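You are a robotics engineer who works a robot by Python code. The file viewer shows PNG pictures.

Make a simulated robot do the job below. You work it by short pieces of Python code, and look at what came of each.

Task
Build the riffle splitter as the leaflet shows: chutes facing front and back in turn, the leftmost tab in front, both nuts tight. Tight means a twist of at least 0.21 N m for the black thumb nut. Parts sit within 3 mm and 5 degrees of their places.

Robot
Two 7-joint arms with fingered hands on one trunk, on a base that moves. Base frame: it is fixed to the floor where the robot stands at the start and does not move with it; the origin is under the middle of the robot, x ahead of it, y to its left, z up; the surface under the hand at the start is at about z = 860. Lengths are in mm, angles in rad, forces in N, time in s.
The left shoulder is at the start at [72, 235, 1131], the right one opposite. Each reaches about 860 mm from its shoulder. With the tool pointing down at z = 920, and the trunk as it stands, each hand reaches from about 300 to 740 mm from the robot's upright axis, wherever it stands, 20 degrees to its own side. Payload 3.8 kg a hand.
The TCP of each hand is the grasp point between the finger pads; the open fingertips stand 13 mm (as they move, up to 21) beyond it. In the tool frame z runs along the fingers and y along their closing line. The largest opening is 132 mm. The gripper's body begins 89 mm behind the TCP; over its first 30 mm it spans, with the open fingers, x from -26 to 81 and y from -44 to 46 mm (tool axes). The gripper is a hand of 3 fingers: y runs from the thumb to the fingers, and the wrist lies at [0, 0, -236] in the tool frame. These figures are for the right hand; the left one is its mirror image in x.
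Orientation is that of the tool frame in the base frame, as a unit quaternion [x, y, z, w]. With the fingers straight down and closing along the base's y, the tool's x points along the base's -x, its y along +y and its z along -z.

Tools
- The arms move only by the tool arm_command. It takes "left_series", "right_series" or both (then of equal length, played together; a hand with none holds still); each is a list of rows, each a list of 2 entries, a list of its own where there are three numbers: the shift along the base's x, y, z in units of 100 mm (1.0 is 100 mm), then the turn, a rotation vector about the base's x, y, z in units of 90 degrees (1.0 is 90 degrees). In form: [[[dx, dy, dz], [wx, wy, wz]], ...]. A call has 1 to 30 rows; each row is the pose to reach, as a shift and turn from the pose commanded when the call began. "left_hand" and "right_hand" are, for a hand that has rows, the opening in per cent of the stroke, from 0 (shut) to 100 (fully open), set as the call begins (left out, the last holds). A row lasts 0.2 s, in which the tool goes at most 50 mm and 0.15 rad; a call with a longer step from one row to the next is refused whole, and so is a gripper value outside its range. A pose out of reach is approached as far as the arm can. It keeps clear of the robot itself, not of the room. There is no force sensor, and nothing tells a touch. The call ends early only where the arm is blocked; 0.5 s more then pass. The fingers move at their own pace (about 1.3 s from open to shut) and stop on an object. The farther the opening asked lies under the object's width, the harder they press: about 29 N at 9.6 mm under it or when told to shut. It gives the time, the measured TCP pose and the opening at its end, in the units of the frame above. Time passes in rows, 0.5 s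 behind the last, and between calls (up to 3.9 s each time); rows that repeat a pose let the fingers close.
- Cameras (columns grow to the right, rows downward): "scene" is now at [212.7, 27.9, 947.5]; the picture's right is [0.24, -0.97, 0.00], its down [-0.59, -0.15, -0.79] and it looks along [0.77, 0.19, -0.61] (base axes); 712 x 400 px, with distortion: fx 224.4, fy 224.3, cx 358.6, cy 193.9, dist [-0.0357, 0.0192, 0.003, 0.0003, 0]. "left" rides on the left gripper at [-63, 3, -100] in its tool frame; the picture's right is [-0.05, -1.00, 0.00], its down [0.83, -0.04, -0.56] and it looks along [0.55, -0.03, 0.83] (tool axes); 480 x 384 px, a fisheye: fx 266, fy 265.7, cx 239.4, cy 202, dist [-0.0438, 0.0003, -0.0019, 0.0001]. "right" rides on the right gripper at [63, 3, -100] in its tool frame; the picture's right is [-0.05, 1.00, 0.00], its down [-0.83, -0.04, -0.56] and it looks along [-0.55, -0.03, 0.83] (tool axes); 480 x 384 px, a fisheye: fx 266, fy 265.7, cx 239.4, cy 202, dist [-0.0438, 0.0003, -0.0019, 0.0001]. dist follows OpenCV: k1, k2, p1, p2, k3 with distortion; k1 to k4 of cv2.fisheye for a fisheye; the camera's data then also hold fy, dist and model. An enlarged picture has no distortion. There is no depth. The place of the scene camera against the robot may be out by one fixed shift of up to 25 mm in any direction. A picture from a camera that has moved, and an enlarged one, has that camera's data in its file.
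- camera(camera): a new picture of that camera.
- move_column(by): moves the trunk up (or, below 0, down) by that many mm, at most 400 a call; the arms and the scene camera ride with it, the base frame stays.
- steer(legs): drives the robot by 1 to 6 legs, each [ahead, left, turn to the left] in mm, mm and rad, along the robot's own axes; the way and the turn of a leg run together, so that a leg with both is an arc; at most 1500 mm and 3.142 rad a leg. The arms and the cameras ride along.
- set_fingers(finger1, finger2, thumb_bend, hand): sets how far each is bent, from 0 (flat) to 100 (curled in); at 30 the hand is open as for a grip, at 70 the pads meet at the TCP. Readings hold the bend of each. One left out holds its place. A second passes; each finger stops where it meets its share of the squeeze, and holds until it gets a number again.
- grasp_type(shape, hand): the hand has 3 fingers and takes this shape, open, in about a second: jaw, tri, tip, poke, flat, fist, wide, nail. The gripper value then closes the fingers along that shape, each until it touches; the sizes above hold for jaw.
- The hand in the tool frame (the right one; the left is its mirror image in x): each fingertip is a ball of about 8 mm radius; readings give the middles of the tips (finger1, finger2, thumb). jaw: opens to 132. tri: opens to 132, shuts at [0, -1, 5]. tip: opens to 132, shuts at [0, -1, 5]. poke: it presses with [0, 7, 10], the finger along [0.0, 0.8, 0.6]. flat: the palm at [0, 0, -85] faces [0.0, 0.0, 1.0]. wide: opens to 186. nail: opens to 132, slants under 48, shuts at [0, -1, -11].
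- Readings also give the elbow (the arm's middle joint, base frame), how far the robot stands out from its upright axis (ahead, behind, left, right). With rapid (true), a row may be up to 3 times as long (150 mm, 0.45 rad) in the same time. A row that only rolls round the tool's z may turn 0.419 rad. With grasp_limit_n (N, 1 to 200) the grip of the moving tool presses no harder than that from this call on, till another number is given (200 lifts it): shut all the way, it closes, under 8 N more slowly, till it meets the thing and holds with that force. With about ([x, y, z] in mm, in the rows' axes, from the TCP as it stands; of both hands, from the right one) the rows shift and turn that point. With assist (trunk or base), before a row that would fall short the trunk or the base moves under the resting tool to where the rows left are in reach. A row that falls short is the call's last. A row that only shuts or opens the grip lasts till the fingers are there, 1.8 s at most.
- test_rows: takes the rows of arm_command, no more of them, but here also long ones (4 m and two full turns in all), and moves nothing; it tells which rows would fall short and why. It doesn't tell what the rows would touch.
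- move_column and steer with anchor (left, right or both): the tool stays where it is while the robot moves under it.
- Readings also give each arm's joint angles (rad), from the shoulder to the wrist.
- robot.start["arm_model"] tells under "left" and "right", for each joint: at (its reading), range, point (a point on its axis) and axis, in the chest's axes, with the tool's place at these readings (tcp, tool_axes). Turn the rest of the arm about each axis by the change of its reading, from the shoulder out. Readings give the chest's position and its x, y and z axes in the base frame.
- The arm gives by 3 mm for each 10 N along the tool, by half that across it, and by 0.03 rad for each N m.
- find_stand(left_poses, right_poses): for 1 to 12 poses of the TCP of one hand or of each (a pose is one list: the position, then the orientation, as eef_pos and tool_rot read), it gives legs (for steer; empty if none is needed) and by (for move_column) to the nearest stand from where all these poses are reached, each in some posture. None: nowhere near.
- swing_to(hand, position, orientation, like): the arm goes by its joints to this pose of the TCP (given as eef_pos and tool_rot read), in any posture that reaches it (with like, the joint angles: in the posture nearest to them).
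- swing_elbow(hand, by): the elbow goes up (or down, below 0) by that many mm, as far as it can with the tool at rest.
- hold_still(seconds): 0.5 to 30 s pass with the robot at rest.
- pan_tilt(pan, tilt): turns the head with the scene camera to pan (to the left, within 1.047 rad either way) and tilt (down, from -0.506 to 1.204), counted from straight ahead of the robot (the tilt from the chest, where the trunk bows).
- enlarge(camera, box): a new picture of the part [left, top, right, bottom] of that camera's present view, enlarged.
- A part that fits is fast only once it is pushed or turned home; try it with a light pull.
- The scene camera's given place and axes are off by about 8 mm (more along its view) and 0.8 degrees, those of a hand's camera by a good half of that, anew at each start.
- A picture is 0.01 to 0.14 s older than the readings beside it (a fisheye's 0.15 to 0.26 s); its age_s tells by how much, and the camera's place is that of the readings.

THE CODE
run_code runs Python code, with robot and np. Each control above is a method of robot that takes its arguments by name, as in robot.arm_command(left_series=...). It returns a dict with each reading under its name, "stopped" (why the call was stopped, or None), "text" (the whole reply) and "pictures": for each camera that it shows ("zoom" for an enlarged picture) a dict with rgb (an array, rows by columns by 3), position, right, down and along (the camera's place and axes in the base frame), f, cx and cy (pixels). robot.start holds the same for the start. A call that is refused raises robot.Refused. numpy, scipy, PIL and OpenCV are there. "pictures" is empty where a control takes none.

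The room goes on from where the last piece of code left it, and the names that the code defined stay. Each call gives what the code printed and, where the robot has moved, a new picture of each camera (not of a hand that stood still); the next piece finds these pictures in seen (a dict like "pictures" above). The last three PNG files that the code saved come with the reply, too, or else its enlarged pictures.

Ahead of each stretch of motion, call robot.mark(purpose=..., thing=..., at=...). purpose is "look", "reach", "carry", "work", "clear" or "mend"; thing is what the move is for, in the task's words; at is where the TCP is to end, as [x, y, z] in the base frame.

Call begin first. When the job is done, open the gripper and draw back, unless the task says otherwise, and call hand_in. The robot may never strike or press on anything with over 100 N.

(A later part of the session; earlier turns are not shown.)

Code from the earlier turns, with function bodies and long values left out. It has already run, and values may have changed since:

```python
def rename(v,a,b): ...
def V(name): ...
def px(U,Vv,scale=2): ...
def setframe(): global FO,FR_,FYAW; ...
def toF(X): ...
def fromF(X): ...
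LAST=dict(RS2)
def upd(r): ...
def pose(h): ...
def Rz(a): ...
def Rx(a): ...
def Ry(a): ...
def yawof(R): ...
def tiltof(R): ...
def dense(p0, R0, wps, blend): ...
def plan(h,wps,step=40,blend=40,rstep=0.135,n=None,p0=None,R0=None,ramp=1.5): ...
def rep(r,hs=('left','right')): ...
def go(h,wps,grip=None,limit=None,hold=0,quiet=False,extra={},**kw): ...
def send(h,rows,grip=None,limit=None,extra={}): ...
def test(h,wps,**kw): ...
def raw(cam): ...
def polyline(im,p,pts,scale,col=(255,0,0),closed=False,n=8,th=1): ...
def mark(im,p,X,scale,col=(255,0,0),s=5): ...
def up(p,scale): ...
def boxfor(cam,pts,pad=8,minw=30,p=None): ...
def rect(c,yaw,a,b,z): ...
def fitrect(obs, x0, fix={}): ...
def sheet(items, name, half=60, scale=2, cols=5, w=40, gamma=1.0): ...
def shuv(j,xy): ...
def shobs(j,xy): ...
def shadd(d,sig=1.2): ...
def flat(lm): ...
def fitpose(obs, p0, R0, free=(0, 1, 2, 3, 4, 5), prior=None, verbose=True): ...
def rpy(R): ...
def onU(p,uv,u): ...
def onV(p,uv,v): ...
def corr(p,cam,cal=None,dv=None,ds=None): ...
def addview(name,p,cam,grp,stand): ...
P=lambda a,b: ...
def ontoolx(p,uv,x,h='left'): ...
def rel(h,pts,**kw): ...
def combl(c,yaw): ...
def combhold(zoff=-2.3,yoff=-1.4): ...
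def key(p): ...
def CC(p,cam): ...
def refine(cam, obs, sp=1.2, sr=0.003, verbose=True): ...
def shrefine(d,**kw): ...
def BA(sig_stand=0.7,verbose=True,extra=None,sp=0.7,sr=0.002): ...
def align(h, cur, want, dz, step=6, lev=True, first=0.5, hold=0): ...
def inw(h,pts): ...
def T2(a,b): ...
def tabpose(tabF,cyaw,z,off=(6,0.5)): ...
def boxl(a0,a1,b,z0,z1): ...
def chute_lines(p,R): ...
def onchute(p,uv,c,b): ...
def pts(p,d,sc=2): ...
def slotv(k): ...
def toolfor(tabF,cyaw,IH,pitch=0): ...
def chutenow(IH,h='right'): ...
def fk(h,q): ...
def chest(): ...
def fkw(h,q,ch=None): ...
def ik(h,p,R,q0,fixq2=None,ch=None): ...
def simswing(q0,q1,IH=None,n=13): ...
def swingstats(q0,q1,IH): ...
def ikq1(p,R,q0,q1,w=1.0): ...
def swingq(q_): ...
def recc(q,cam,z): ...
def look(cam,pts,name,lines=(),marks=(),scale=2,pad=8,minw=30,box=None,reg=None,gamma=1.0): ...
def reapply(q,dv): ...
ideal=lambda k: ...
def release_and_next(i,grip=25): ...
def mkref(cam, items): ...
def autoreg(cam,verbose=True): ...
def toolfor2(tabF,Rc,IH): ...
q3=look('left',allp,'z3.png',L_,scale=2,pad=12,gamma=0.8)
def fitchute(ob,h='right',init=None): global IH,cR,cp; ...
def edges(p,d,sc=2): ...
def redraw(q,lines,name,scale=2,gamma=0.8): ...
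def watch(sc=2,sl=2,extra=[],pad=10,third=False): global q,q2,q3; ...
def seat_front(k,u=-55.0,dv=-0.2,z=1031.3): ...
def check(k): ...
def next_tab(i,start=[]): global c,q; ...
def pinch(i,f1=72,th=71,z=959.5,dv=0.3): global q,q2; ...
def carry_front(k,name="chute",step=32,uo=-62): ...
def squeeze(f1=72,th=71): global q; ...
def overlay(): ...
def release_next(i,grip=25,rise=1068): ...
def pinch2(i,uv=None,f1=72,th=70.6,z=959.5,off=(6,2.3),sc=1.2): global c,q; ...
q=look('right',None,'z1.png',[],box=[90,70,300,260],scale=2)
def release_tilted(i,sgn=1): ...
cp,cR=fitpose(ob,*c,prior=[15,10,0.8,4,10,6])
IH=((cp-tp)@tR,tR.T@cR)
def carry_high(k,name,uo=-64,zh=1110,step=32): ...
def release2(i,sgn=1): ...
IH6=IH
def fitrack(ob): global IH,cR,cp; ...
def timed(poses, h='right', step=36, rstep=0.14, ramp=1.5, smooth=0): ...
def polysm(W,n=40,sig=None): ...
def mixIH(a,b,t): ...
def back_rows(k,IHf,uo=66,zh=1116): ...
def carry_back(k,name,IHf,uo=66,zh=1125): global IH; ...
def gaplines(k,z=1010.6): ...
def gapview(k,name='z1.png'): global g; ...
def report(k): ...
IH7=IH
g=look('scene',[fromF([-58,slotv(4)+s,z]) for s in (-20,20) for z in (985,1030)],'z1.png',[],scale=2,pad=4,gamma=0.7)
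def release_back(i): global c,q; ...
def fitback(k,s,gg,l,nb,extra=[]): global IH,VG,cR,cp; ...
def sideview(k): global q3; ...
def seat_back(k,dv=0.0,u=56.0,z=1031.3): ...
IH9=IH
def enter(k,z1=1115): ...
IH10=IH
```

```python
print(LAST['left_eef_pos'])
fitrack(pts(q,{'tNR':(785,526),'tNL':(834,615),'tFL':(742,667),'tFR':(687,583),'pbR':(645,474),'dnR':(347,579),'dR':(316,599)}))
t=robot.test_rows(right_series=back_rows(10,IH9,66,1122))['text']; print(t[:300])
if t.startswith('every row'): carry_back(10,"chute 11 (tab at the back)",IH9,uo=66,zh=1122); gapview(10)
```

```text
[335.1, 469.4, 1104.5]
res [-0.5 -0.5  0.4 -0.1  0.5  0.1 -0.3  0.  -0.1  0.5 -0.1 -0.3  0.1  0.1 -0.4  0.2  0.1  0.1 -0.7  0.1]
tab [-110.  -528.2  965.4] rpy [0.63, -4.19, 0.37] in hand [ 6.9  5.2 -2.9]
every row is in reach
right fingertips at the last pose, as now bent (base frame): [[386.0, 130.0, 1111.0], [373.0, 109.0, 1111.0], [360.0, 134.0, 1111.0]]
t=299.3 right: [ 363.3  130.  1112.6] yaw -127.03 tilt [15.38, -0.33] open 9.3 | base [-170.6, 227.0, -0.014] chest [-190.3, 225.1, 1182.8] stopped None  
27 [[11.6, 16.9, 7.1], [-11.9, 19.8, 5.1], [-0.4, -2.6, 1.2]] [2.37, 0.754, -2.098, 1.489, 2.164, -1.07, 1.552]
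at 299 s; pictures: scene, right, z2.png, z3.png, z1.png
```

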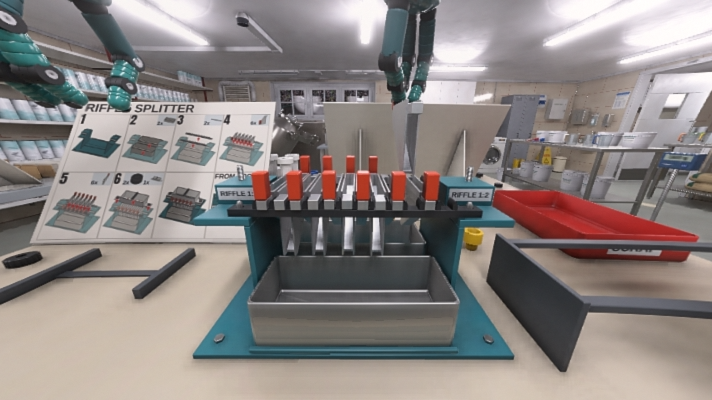

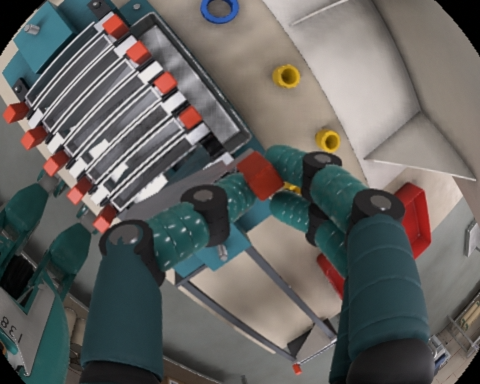

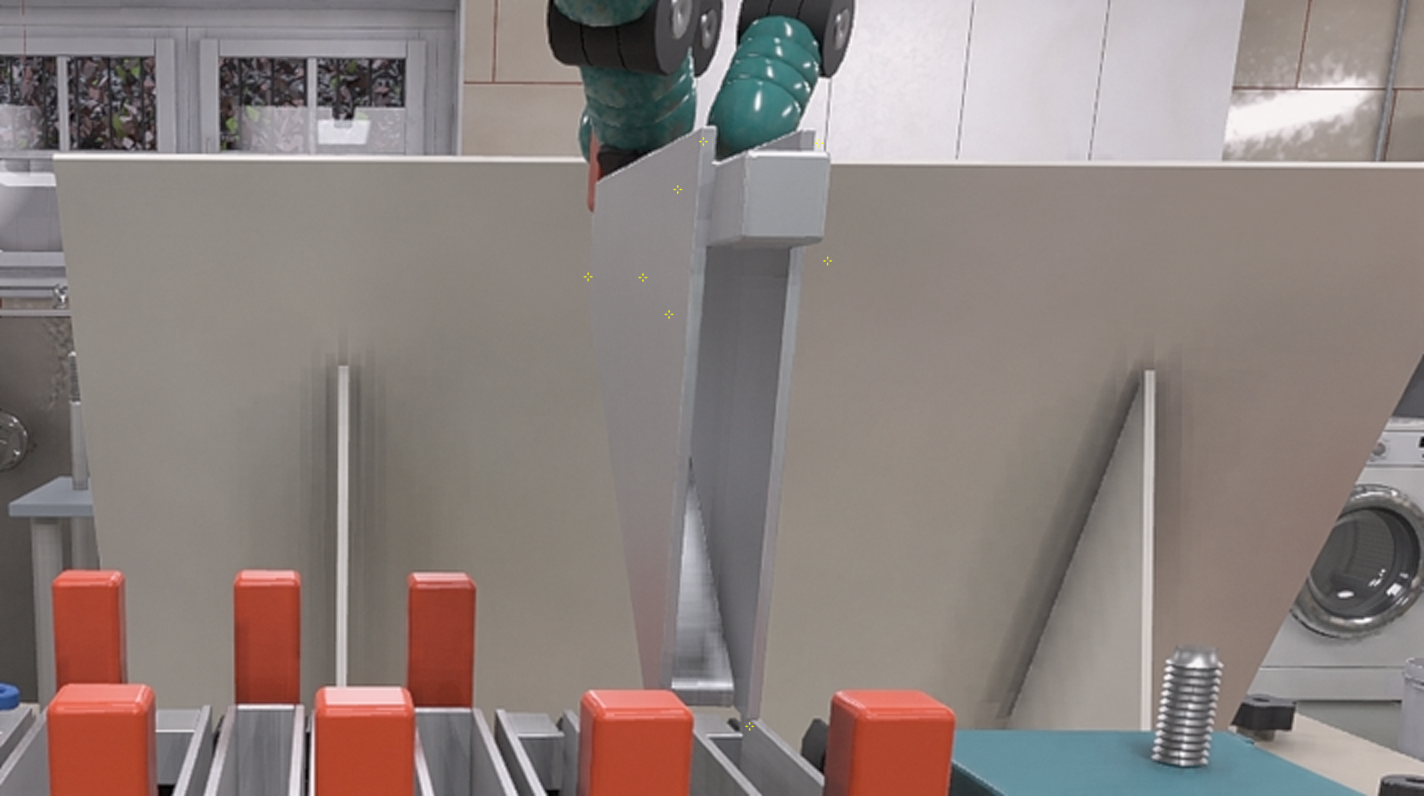

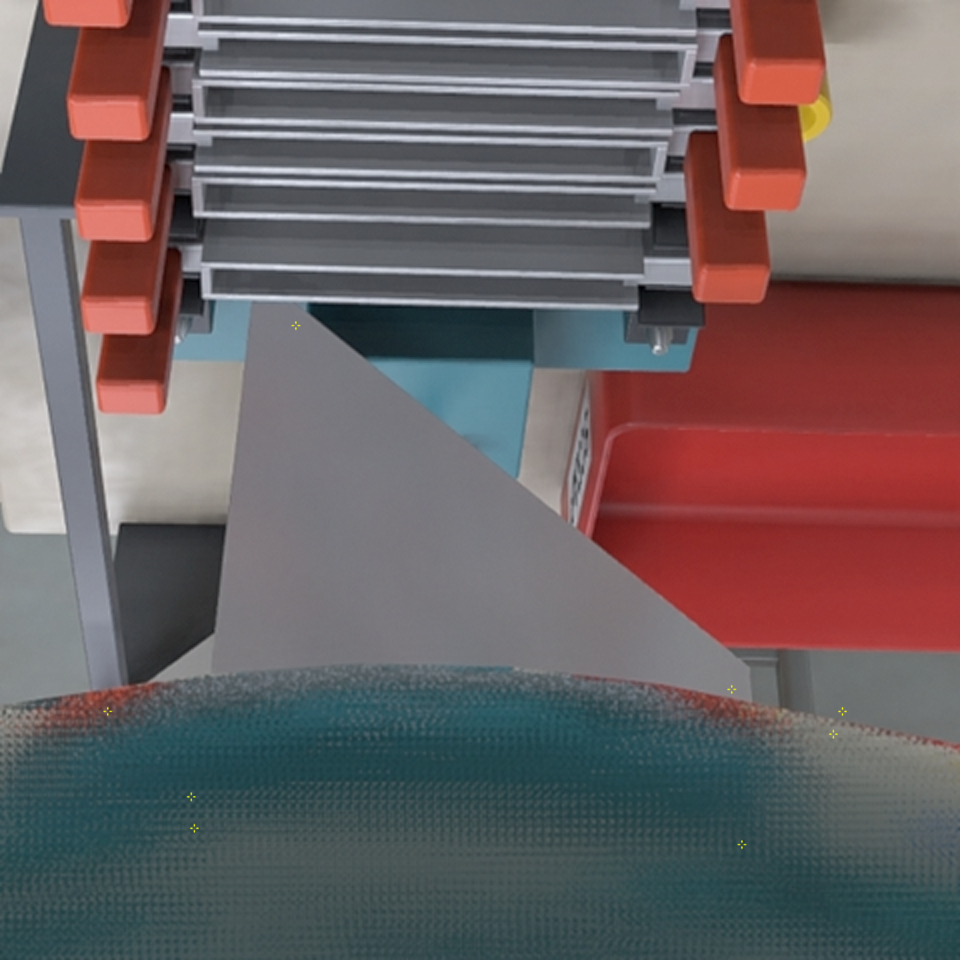

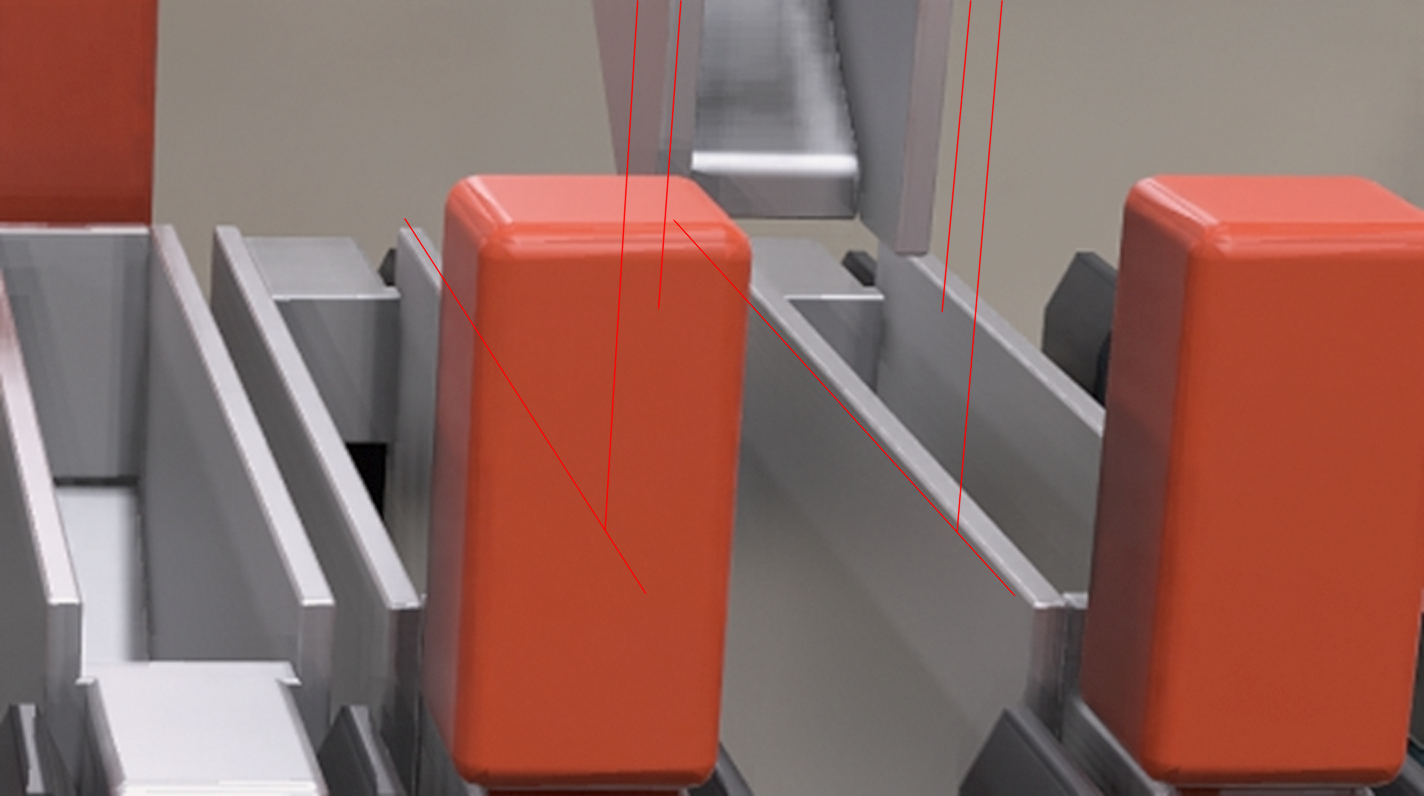

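```python
autoreg('left',True); autoreg('scene',True)
fitback(10,{'flTR':(748,152),'flTL':(831,153),'flBR':(742,238),'flBL':(824,238),'pfR':(701,127),'pfL':(815,130),'dL':(761,718),'pnR':(597,183)},{'dL':(928,252)},
 {'dR':(251,303),'dnR':(295,303),'pbR':(750,667)},[(9,1,(386,604)),(11,1,(1031,605))],edges(g,[(('pfR','dR'),[(667,40),(660,160)]),(('pbR','dnR'),[(597,30),(616,160)])])+edges(q3,[(('pfR','dR'),[(213,655)])]))
```

```text
[0.98, 0.95, 0.94, 0.83, 0.97] refine left [ 0.2  0.7 -0.4] [-1.7 -0.7  0.6] res [0.04, 0.17, 0.06, 0.21, 0.18]
[0.96, 0.97, 0.99, 0.99, 0.99] refine scene [ 0.1  0.  -0.3] [-0.8  0.4  0.1] res [0.04, 0.03, 0.02, 0.04, 0.04]
res [-0.5 -0.  -0.1 -0.4 -0.3  0.2  0.1 -0.1 -0.4 -0.4 -0.4 -0.6  0.7  0.2 -0.3 -0.1  0.8 -0.   0.6  0.3  0.3  0.5  0.1  0.  -0.1 -0.  -0.1 -0.1  0.4]
tab [  66.5  -56.7 1120.5] rpy [-0.61, 0.05, 179.84] in hand [ 9.5 11.1 -4.1]
slot -55.6 {'deep': [-32.2, -54.9, 1024.4], 'far top': [-32.1, -55.7, 1099.4], 'near': [55.6, -55.7, 1079.2]}
dv 0.51 neighbours off [-1.7 -0.8] gap middle -56.81
at 299 s; pictures: 1083_zoom.png, 1084_zoom.png, 1085_zoom.png
```

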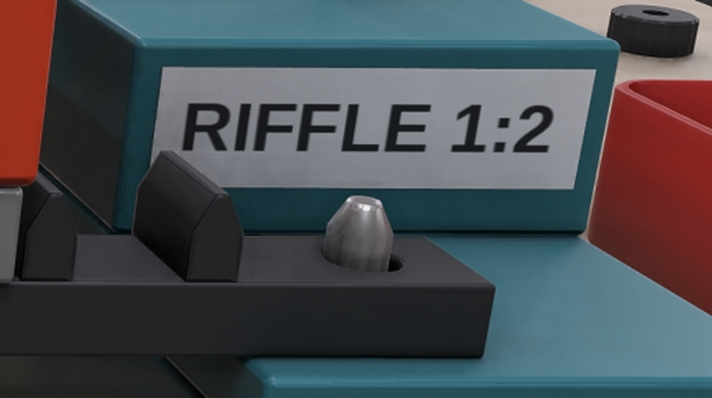

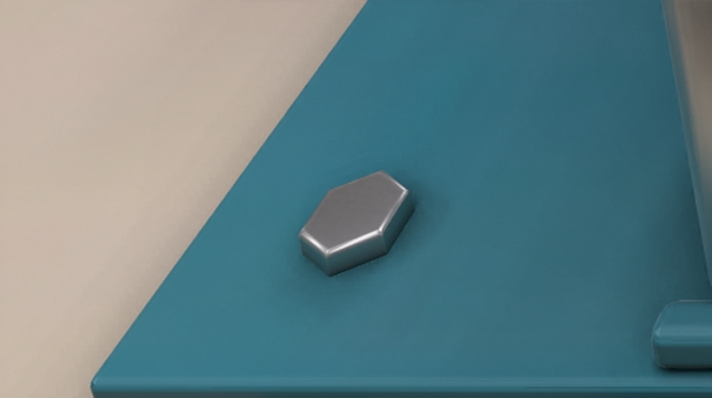

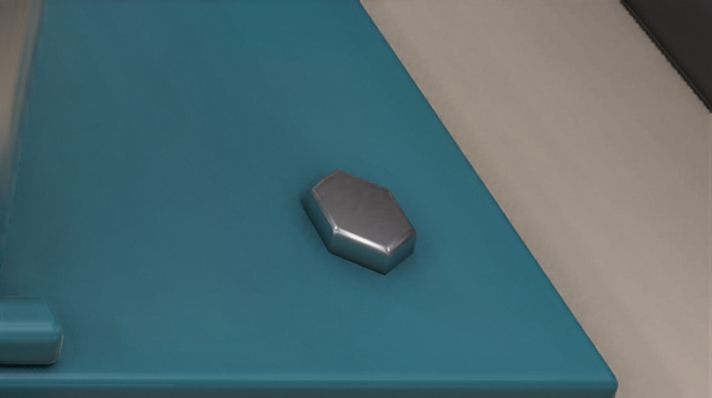

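```python
VG=-56.7; enter(10,z1=1117)
```

```text
t=300.7 right: [ 360.1  130.1 1088.9] yaw -126.77 tilt [15.23, -1.26] open 9.3 | base [-170.6, 227.0, -0.014] chest [-193.0, 226.3, 1184.9] stopped None  
[[12.8, 17.6, 8.0], [-11.9, 19.8, 5.1], [-0.4, -2.6, 1.2]]
predicted tab [  63.3  -56.2 1096.7] [0.4, -0.01, 179.96]
at 301 s; pictures: scene, right, z1.png, z3.png
```

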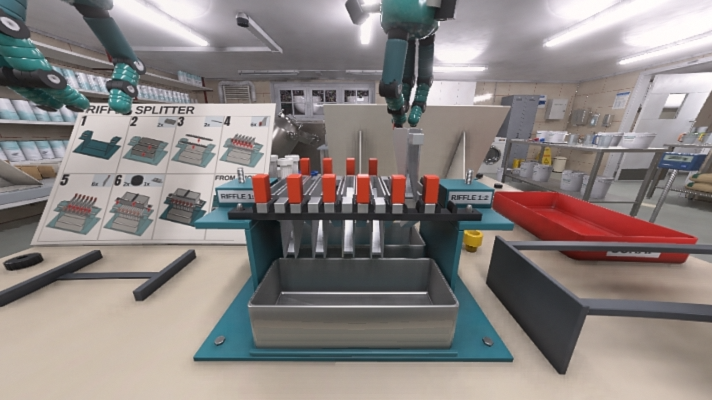

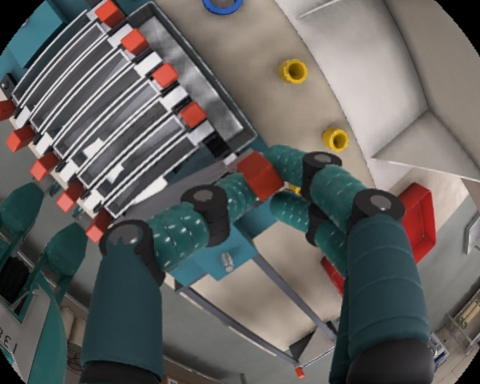

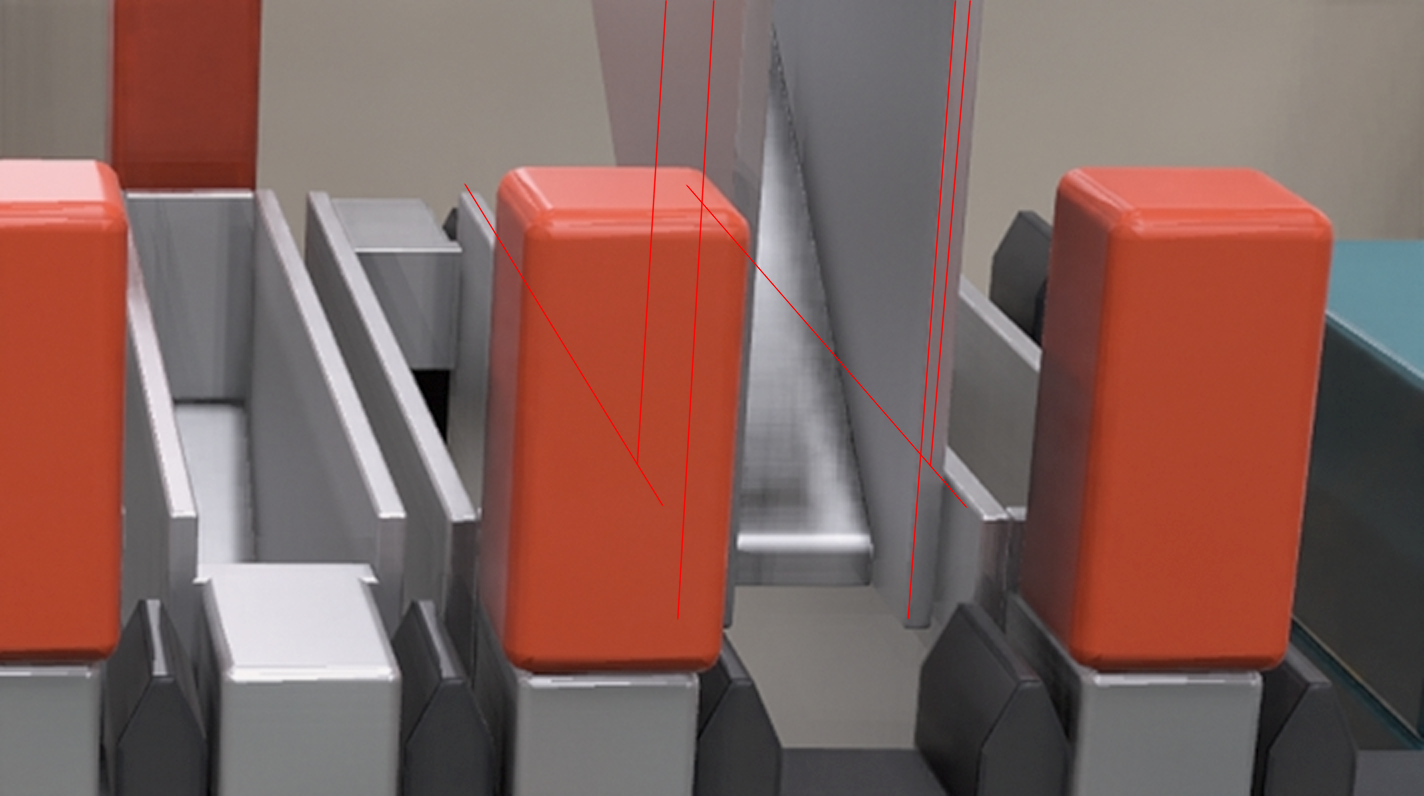

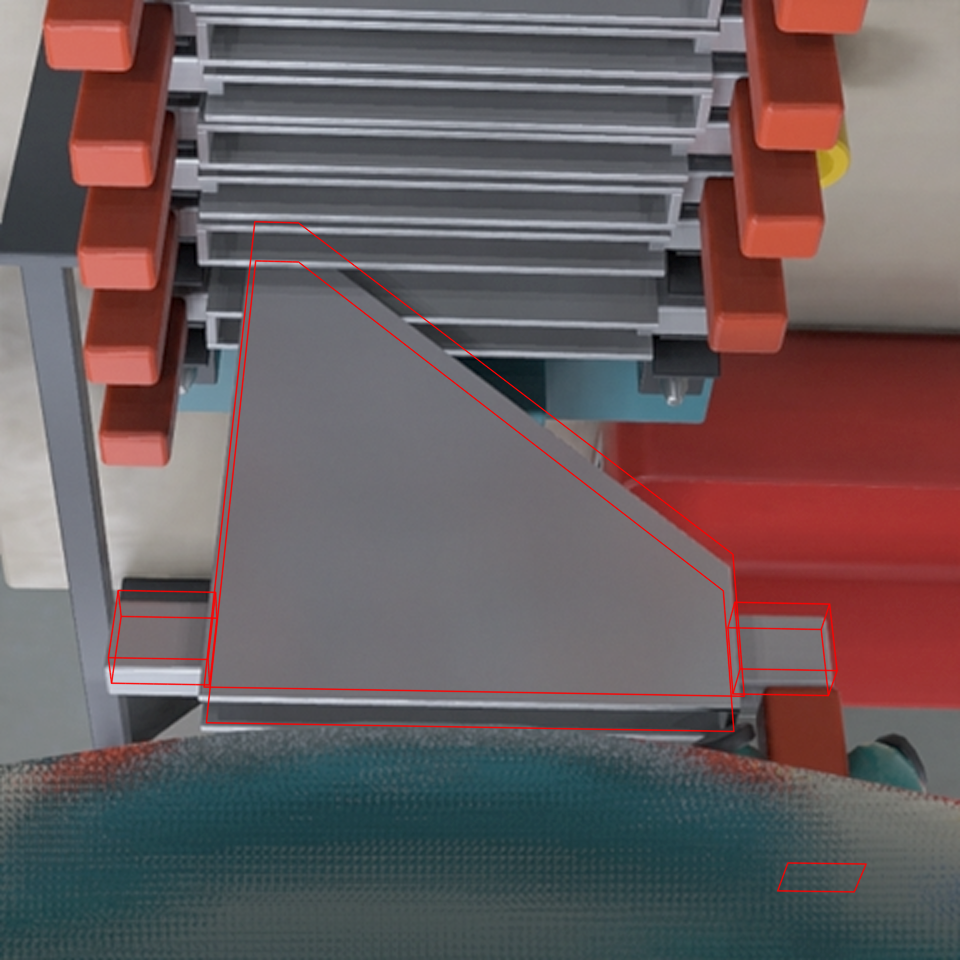

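```python
seat_back(10,dv=1.1,u=56.3,z=1031.0)
```

```text
t=302.8 right: [ 354.4  131.7 1024.1] yaw -127.03 tilt [15.28, -0.63] open 9.3 | base [-170.6, 227.0, -0.014] chest [-193.1, 226.3, 1184.9] stopped None  
[[12.8, 17.6, 8.0], [-11.9, 19.8, 5.1], [-0.4, -1.6, 0.9]]
at 303 s; pictures: scene, right, z1.png
```

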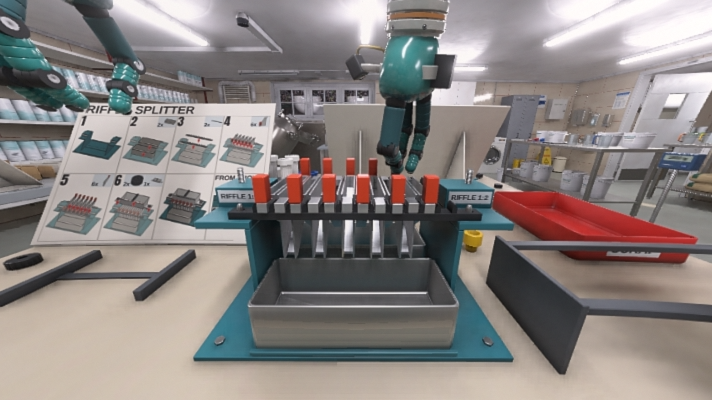

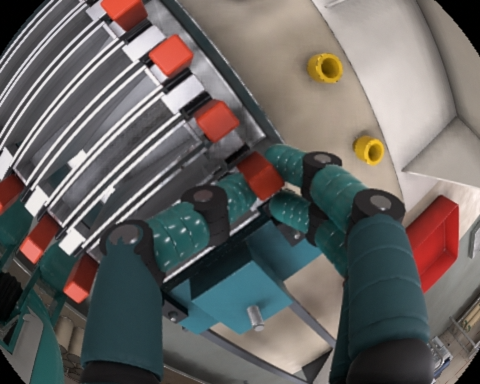

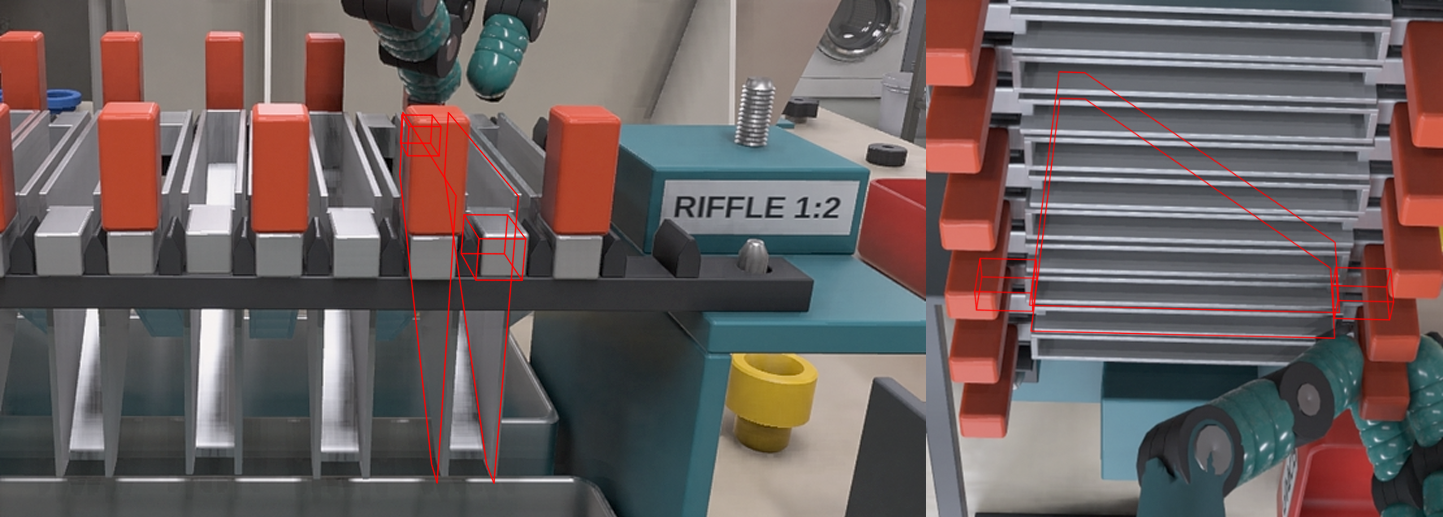

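```python
IH11=IH
release_back(11); check(10)
```

```text
[[12.4, 25.1, 8.7], [-11.9, 19.8, 5.1], [0.0, -7.6, 3.4]]
t=305.2 right: [ 351.2  132.3 1048.9] yaw -127.13 tilt [15.24, -0.8] open 20.0 | base [-170.6, 227.0, -0.014] chest [-192.9, 225.0, 1184.8] stopped None  
F [  41.4  -57.7 1048.9]
t=311.2 right: [ 159.9 -351.6  982.6] yaw 56.21 tilt [0.82, -0.08] open 24.6 | base [-170.6, 227.0, -0.014] chest [-194.1, 226.2, 1184.7] stopped None
at 311 s; pictures: scene, right, z2.png, z1.png
```

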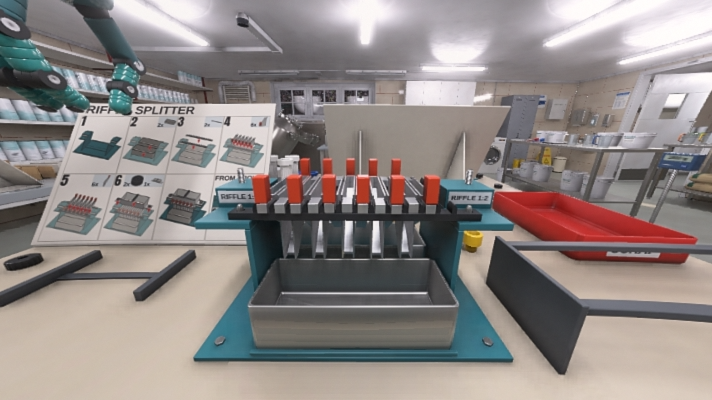

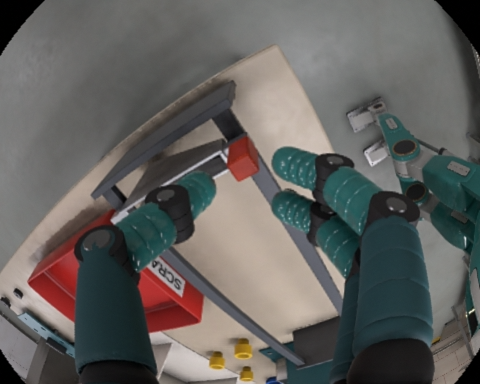

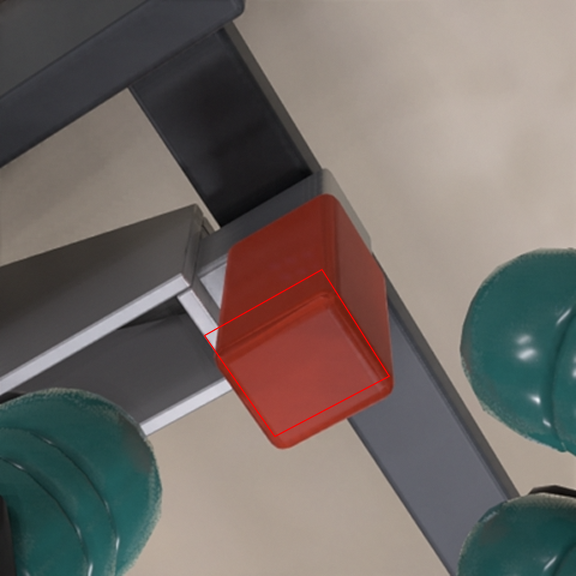

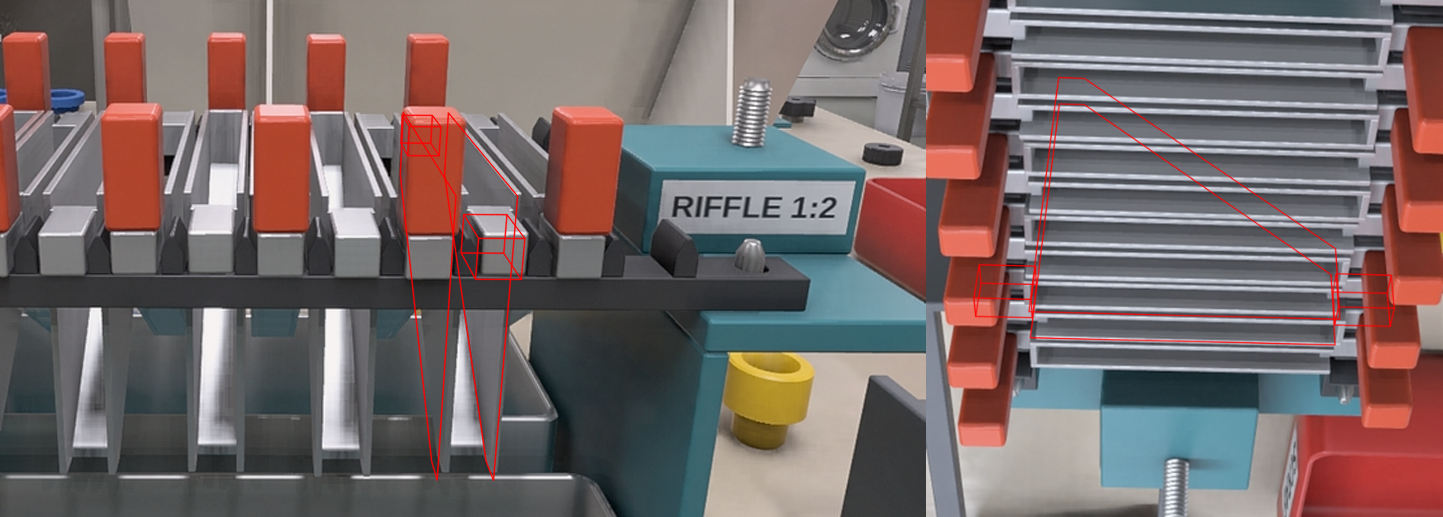

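```python
r=pinch2(11,(305,372),th=71,z=961.5,off=(6,0.5))
```

```text
tab seen at [-104.5 -559.3] listed [-104.7 -561.1]
t=312.8 right: [ 164.7 -348.5  961. ] yaw 56.21 tilt [0.31, -0.09] open 24.6 | base [-170.6, 227.0, -0.014] chest [-194.1, 226.2, 1184.7] stopped None  
t=314.0 right: [ 166.1 -349.2  962.3] yaw 56.21 tilt [0.31, -0.09] open 9.6 | base [-170.6, 227.0, -0.014] chest [-194.2, 226.3, 1184.7] stopped None  
[[12.1, 14.0, 7.3], [-11.8, 21.3, 4.3], [0.2, -7.7, 4.2]] [66.0, 62.0, 70.0] tips apart 24.9
at 314 s; pictures: scene, right, z1.png
```

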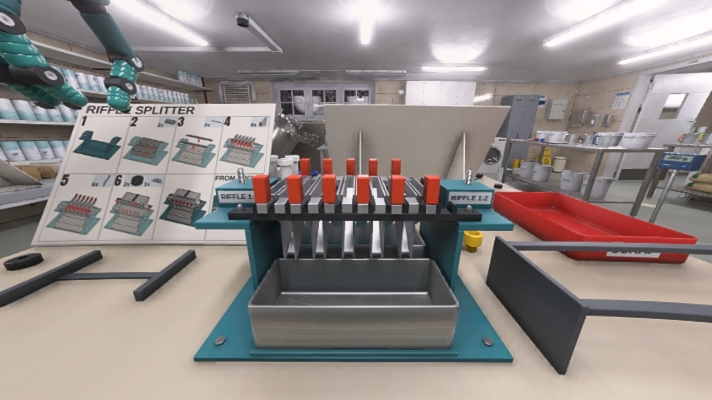

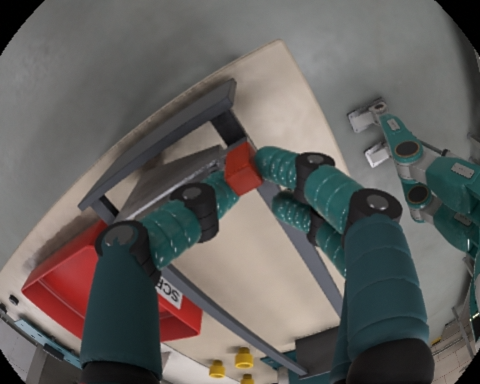

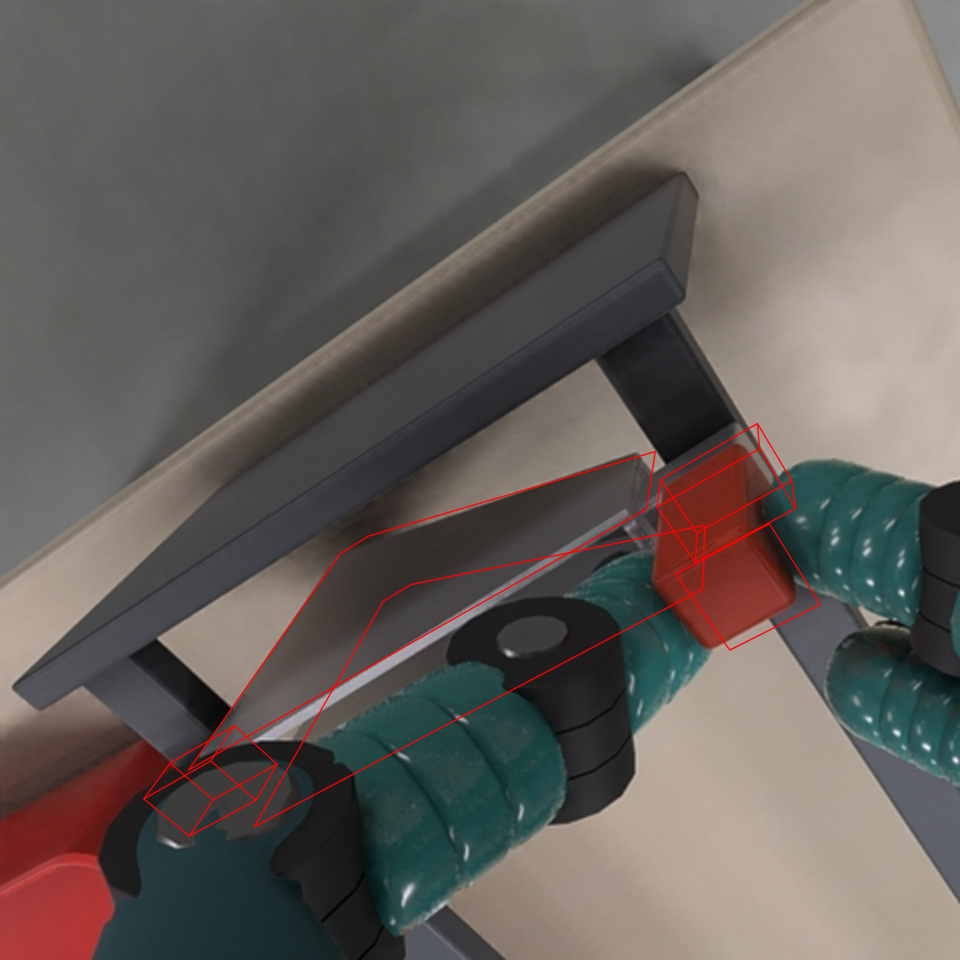

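```python
fitrack(pts(q,{'tNR':(753,518),'tNL':(799,603),'tFL':(707,652),'tFR':(650,572),'pbR':(636,452),'pnR':(626,511)})+edges(q,[(('pnR','pfR'),[(240,748),(400,650)]),(('pfR','dR'),[(260,680)])]))
tp,tR=pose('right'); print([((tp+tR@np.array(t)-cp)@cR).round(1) for t in LAST['right_fingertips']])
print('earlier:',[[((np.array(t)-I[0])@I[1]).round(1) for t in ([12,17,7],[0,-3,1.5])] for I in (IH6,IH7,IH9,IH10,IH11)])
```

```text
res [-0.2 -1.   0.3  0.   0.4  0.4 -0.2  0.3 -0.2  0.3  0.1  0.2  0.1  0.1 -0.4  0.1 -0.2  0.1  0.1 -0.   0.5]
tab [-102.5 -560.8  965.4] rpy [0.28, -0.16, 1.72] in hand [ 7.7  0.2 -3.1]
[array([-14.1,   3.1, -10.4]), array([-8.4, 27.4, -7.6]), array([10.6,  2.5, -7.3])]
earlier: [[array([-11.5,   1. ,  -8. ]), array([12.5,  0.9, -7.9])], [array([-10.1,  -1.4, -10. ]), array([13.8, -1.3, -9.2])], [array([-10.7,   1.6,  -8.1]), array([13.2,  1.3, -8.7])], [array([-11.1,  -0.7,  -9.1]), array([12.8, -0.9, -7.4])], [array([-9.1,  1.4, -9. ]), array([14.9,  1.2, -9.9])]]
at 314 s; pictures: none, as the robot has not moved
```

```python
tp,tR=pose('right'); tg=tp+FR_@[0,-3.2,0]
robot.mark(purpose="mend", thing="chute 12 (pinched off centre)", at=[float(x) for x in tg])
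d=(FR_@[0,-3.2,0]/100).tolist()
r=send('right',[[[0,0,0],[0,0,0]],[[0,0,0],[0,0,0]],[d,[0,0,0]]],grip=19); rep(r,('right',))
q=look('right',None,'z2.png',[],box=[90,70,300,260],scale=2)
```

```text
t=315.1 right: [ 164.8 -350.5  961. ] yaw 56.21 tilt [0.41, -0.04] open 28.1 | base [-170.6, 227.0, -0.014] chest [-194.1, 226.2, 1184.7] stopped None
at 315 s; pictures: scene, right, z2.png
```

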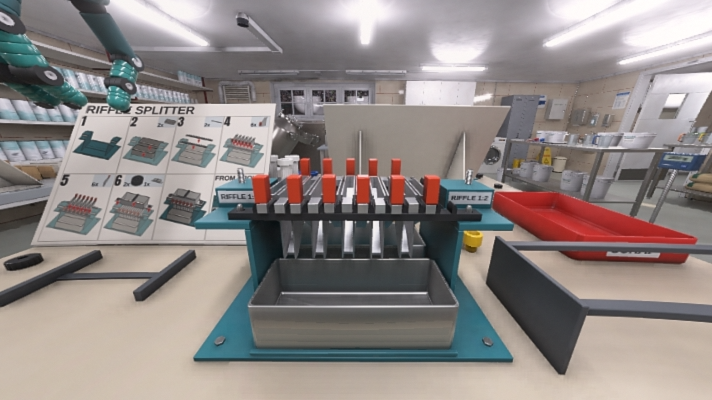

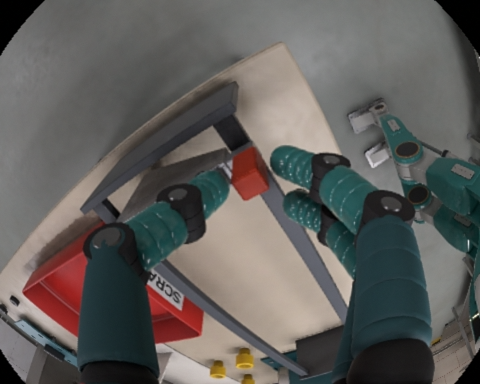

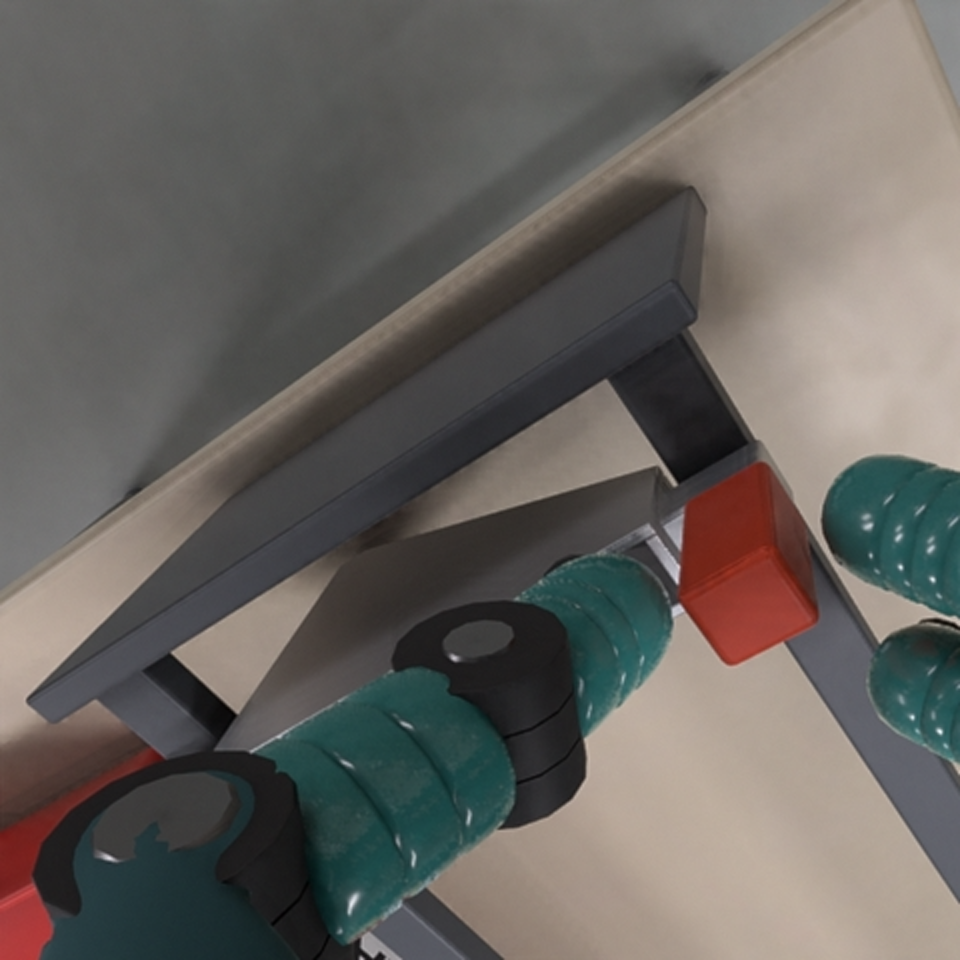

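```python
r=squeeze(72,71)
```

```text
t=316.2 right: [ 166.5 -352.4  961.6] yaw 56.21 tilt [0.31, -0.09] open 9.3 | base [-170.6, 227.0, -0.014] chest [-194.1, 226.2, 1184.7] stopped None  
[[11.4, 14.7, 6.6], [-12.1, 20.9, 4.8], [-0.6, -7.0, 4.3]] [65.0, 62.0, 70.0] tips apart 24.9
at 316 s; pictures: scene, right, z1.png
```

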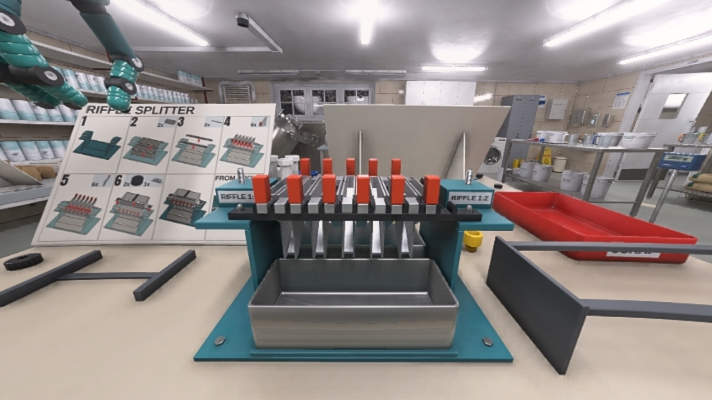

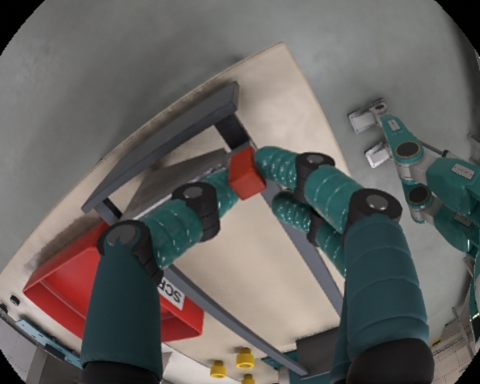

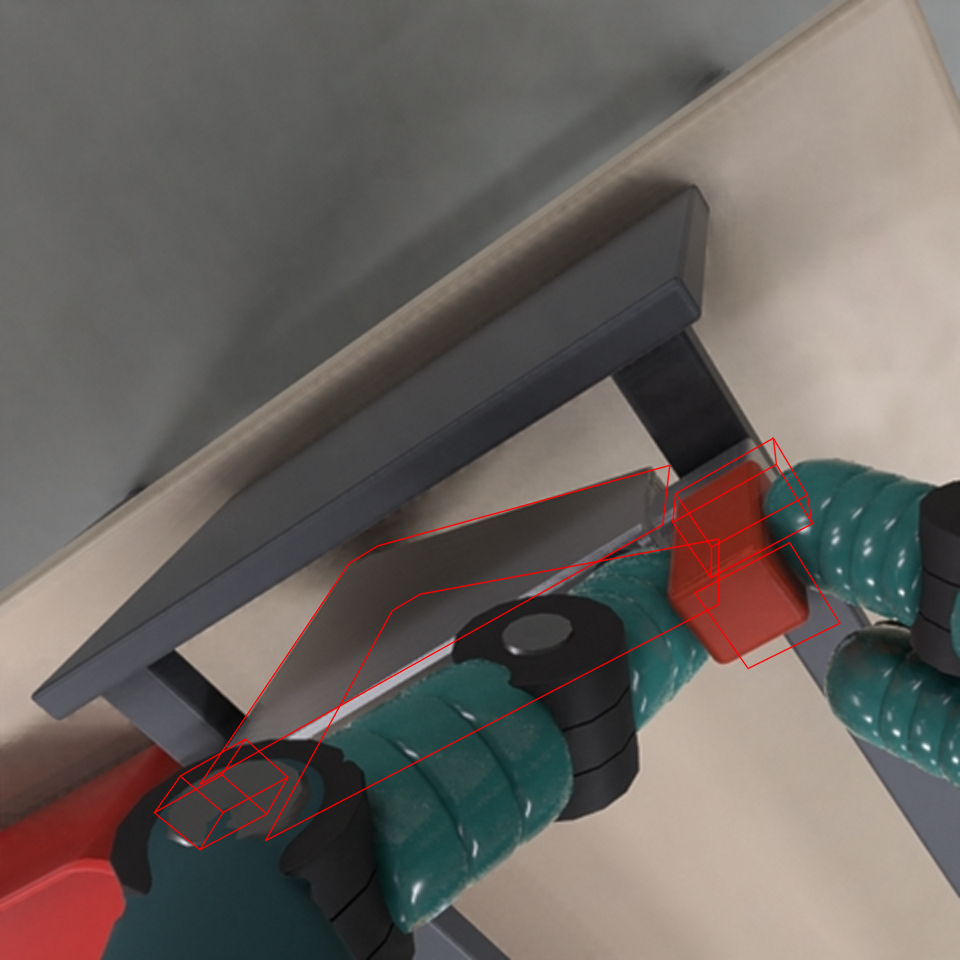

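```python
fitrack(pts(q,{'tNR':(767,535),'tNL':(813,619),'tFL':(720,668),'tFR':(665,589),'pbR':(650,466)})+edges(q,[(('pnR','pfR'),[(280,738),(400,668)]),(('pfR','dR'),[(275,680)])]))
IHf=mixIH(IH10,IH6,0.3)
t=robot.test_rows(right_series=back_rows(12,IHf,66,1124))['text']; print(t[:300])
if t.startswith('every row'): carry_back(12,"chute 12 (tab at the back)",IHf,uo=66,zh=1124); gapview(12)
```

```text
res [-0.2 -0.8  0.1  0.1  0.3  0.5 -0.1  0.2 -0.   0.3  0.2  0.  -0.4  0.1 -0.2  0.   0.4  0.   0.4]
tab [-102.1 -561.3  965.3] rpy [0.84, 0.23, 1.42] in hand [ 5.5  1.8 -3.7]
every row is in reach
right fingertips at the last pose, as now bent (base frame): [[382.0, 101.0, 1115.0], [372.0, 79.0, 1116.0], [357.0, 105.0, 1113.0]]
t=322.0 right: [ 361.   100.2 1121. ] yaw -126.61 tilt [11.62, -1.3] open 9.2 | base [-170.6, 227.0, -0.014] chest [-193.9, 225.9, 1184.7] stopped None  
27 [[11.1, 17.1, 6.5], [-12.1, 20.9, 4.8], [-0.5, -3.6, 2.8]] [2.323, 0.808, -2.056, 1.452, 2.175, -1.18, 1.468]
at 322 s; pictures: scene, right, z2.png, z3.png, z1.png
```

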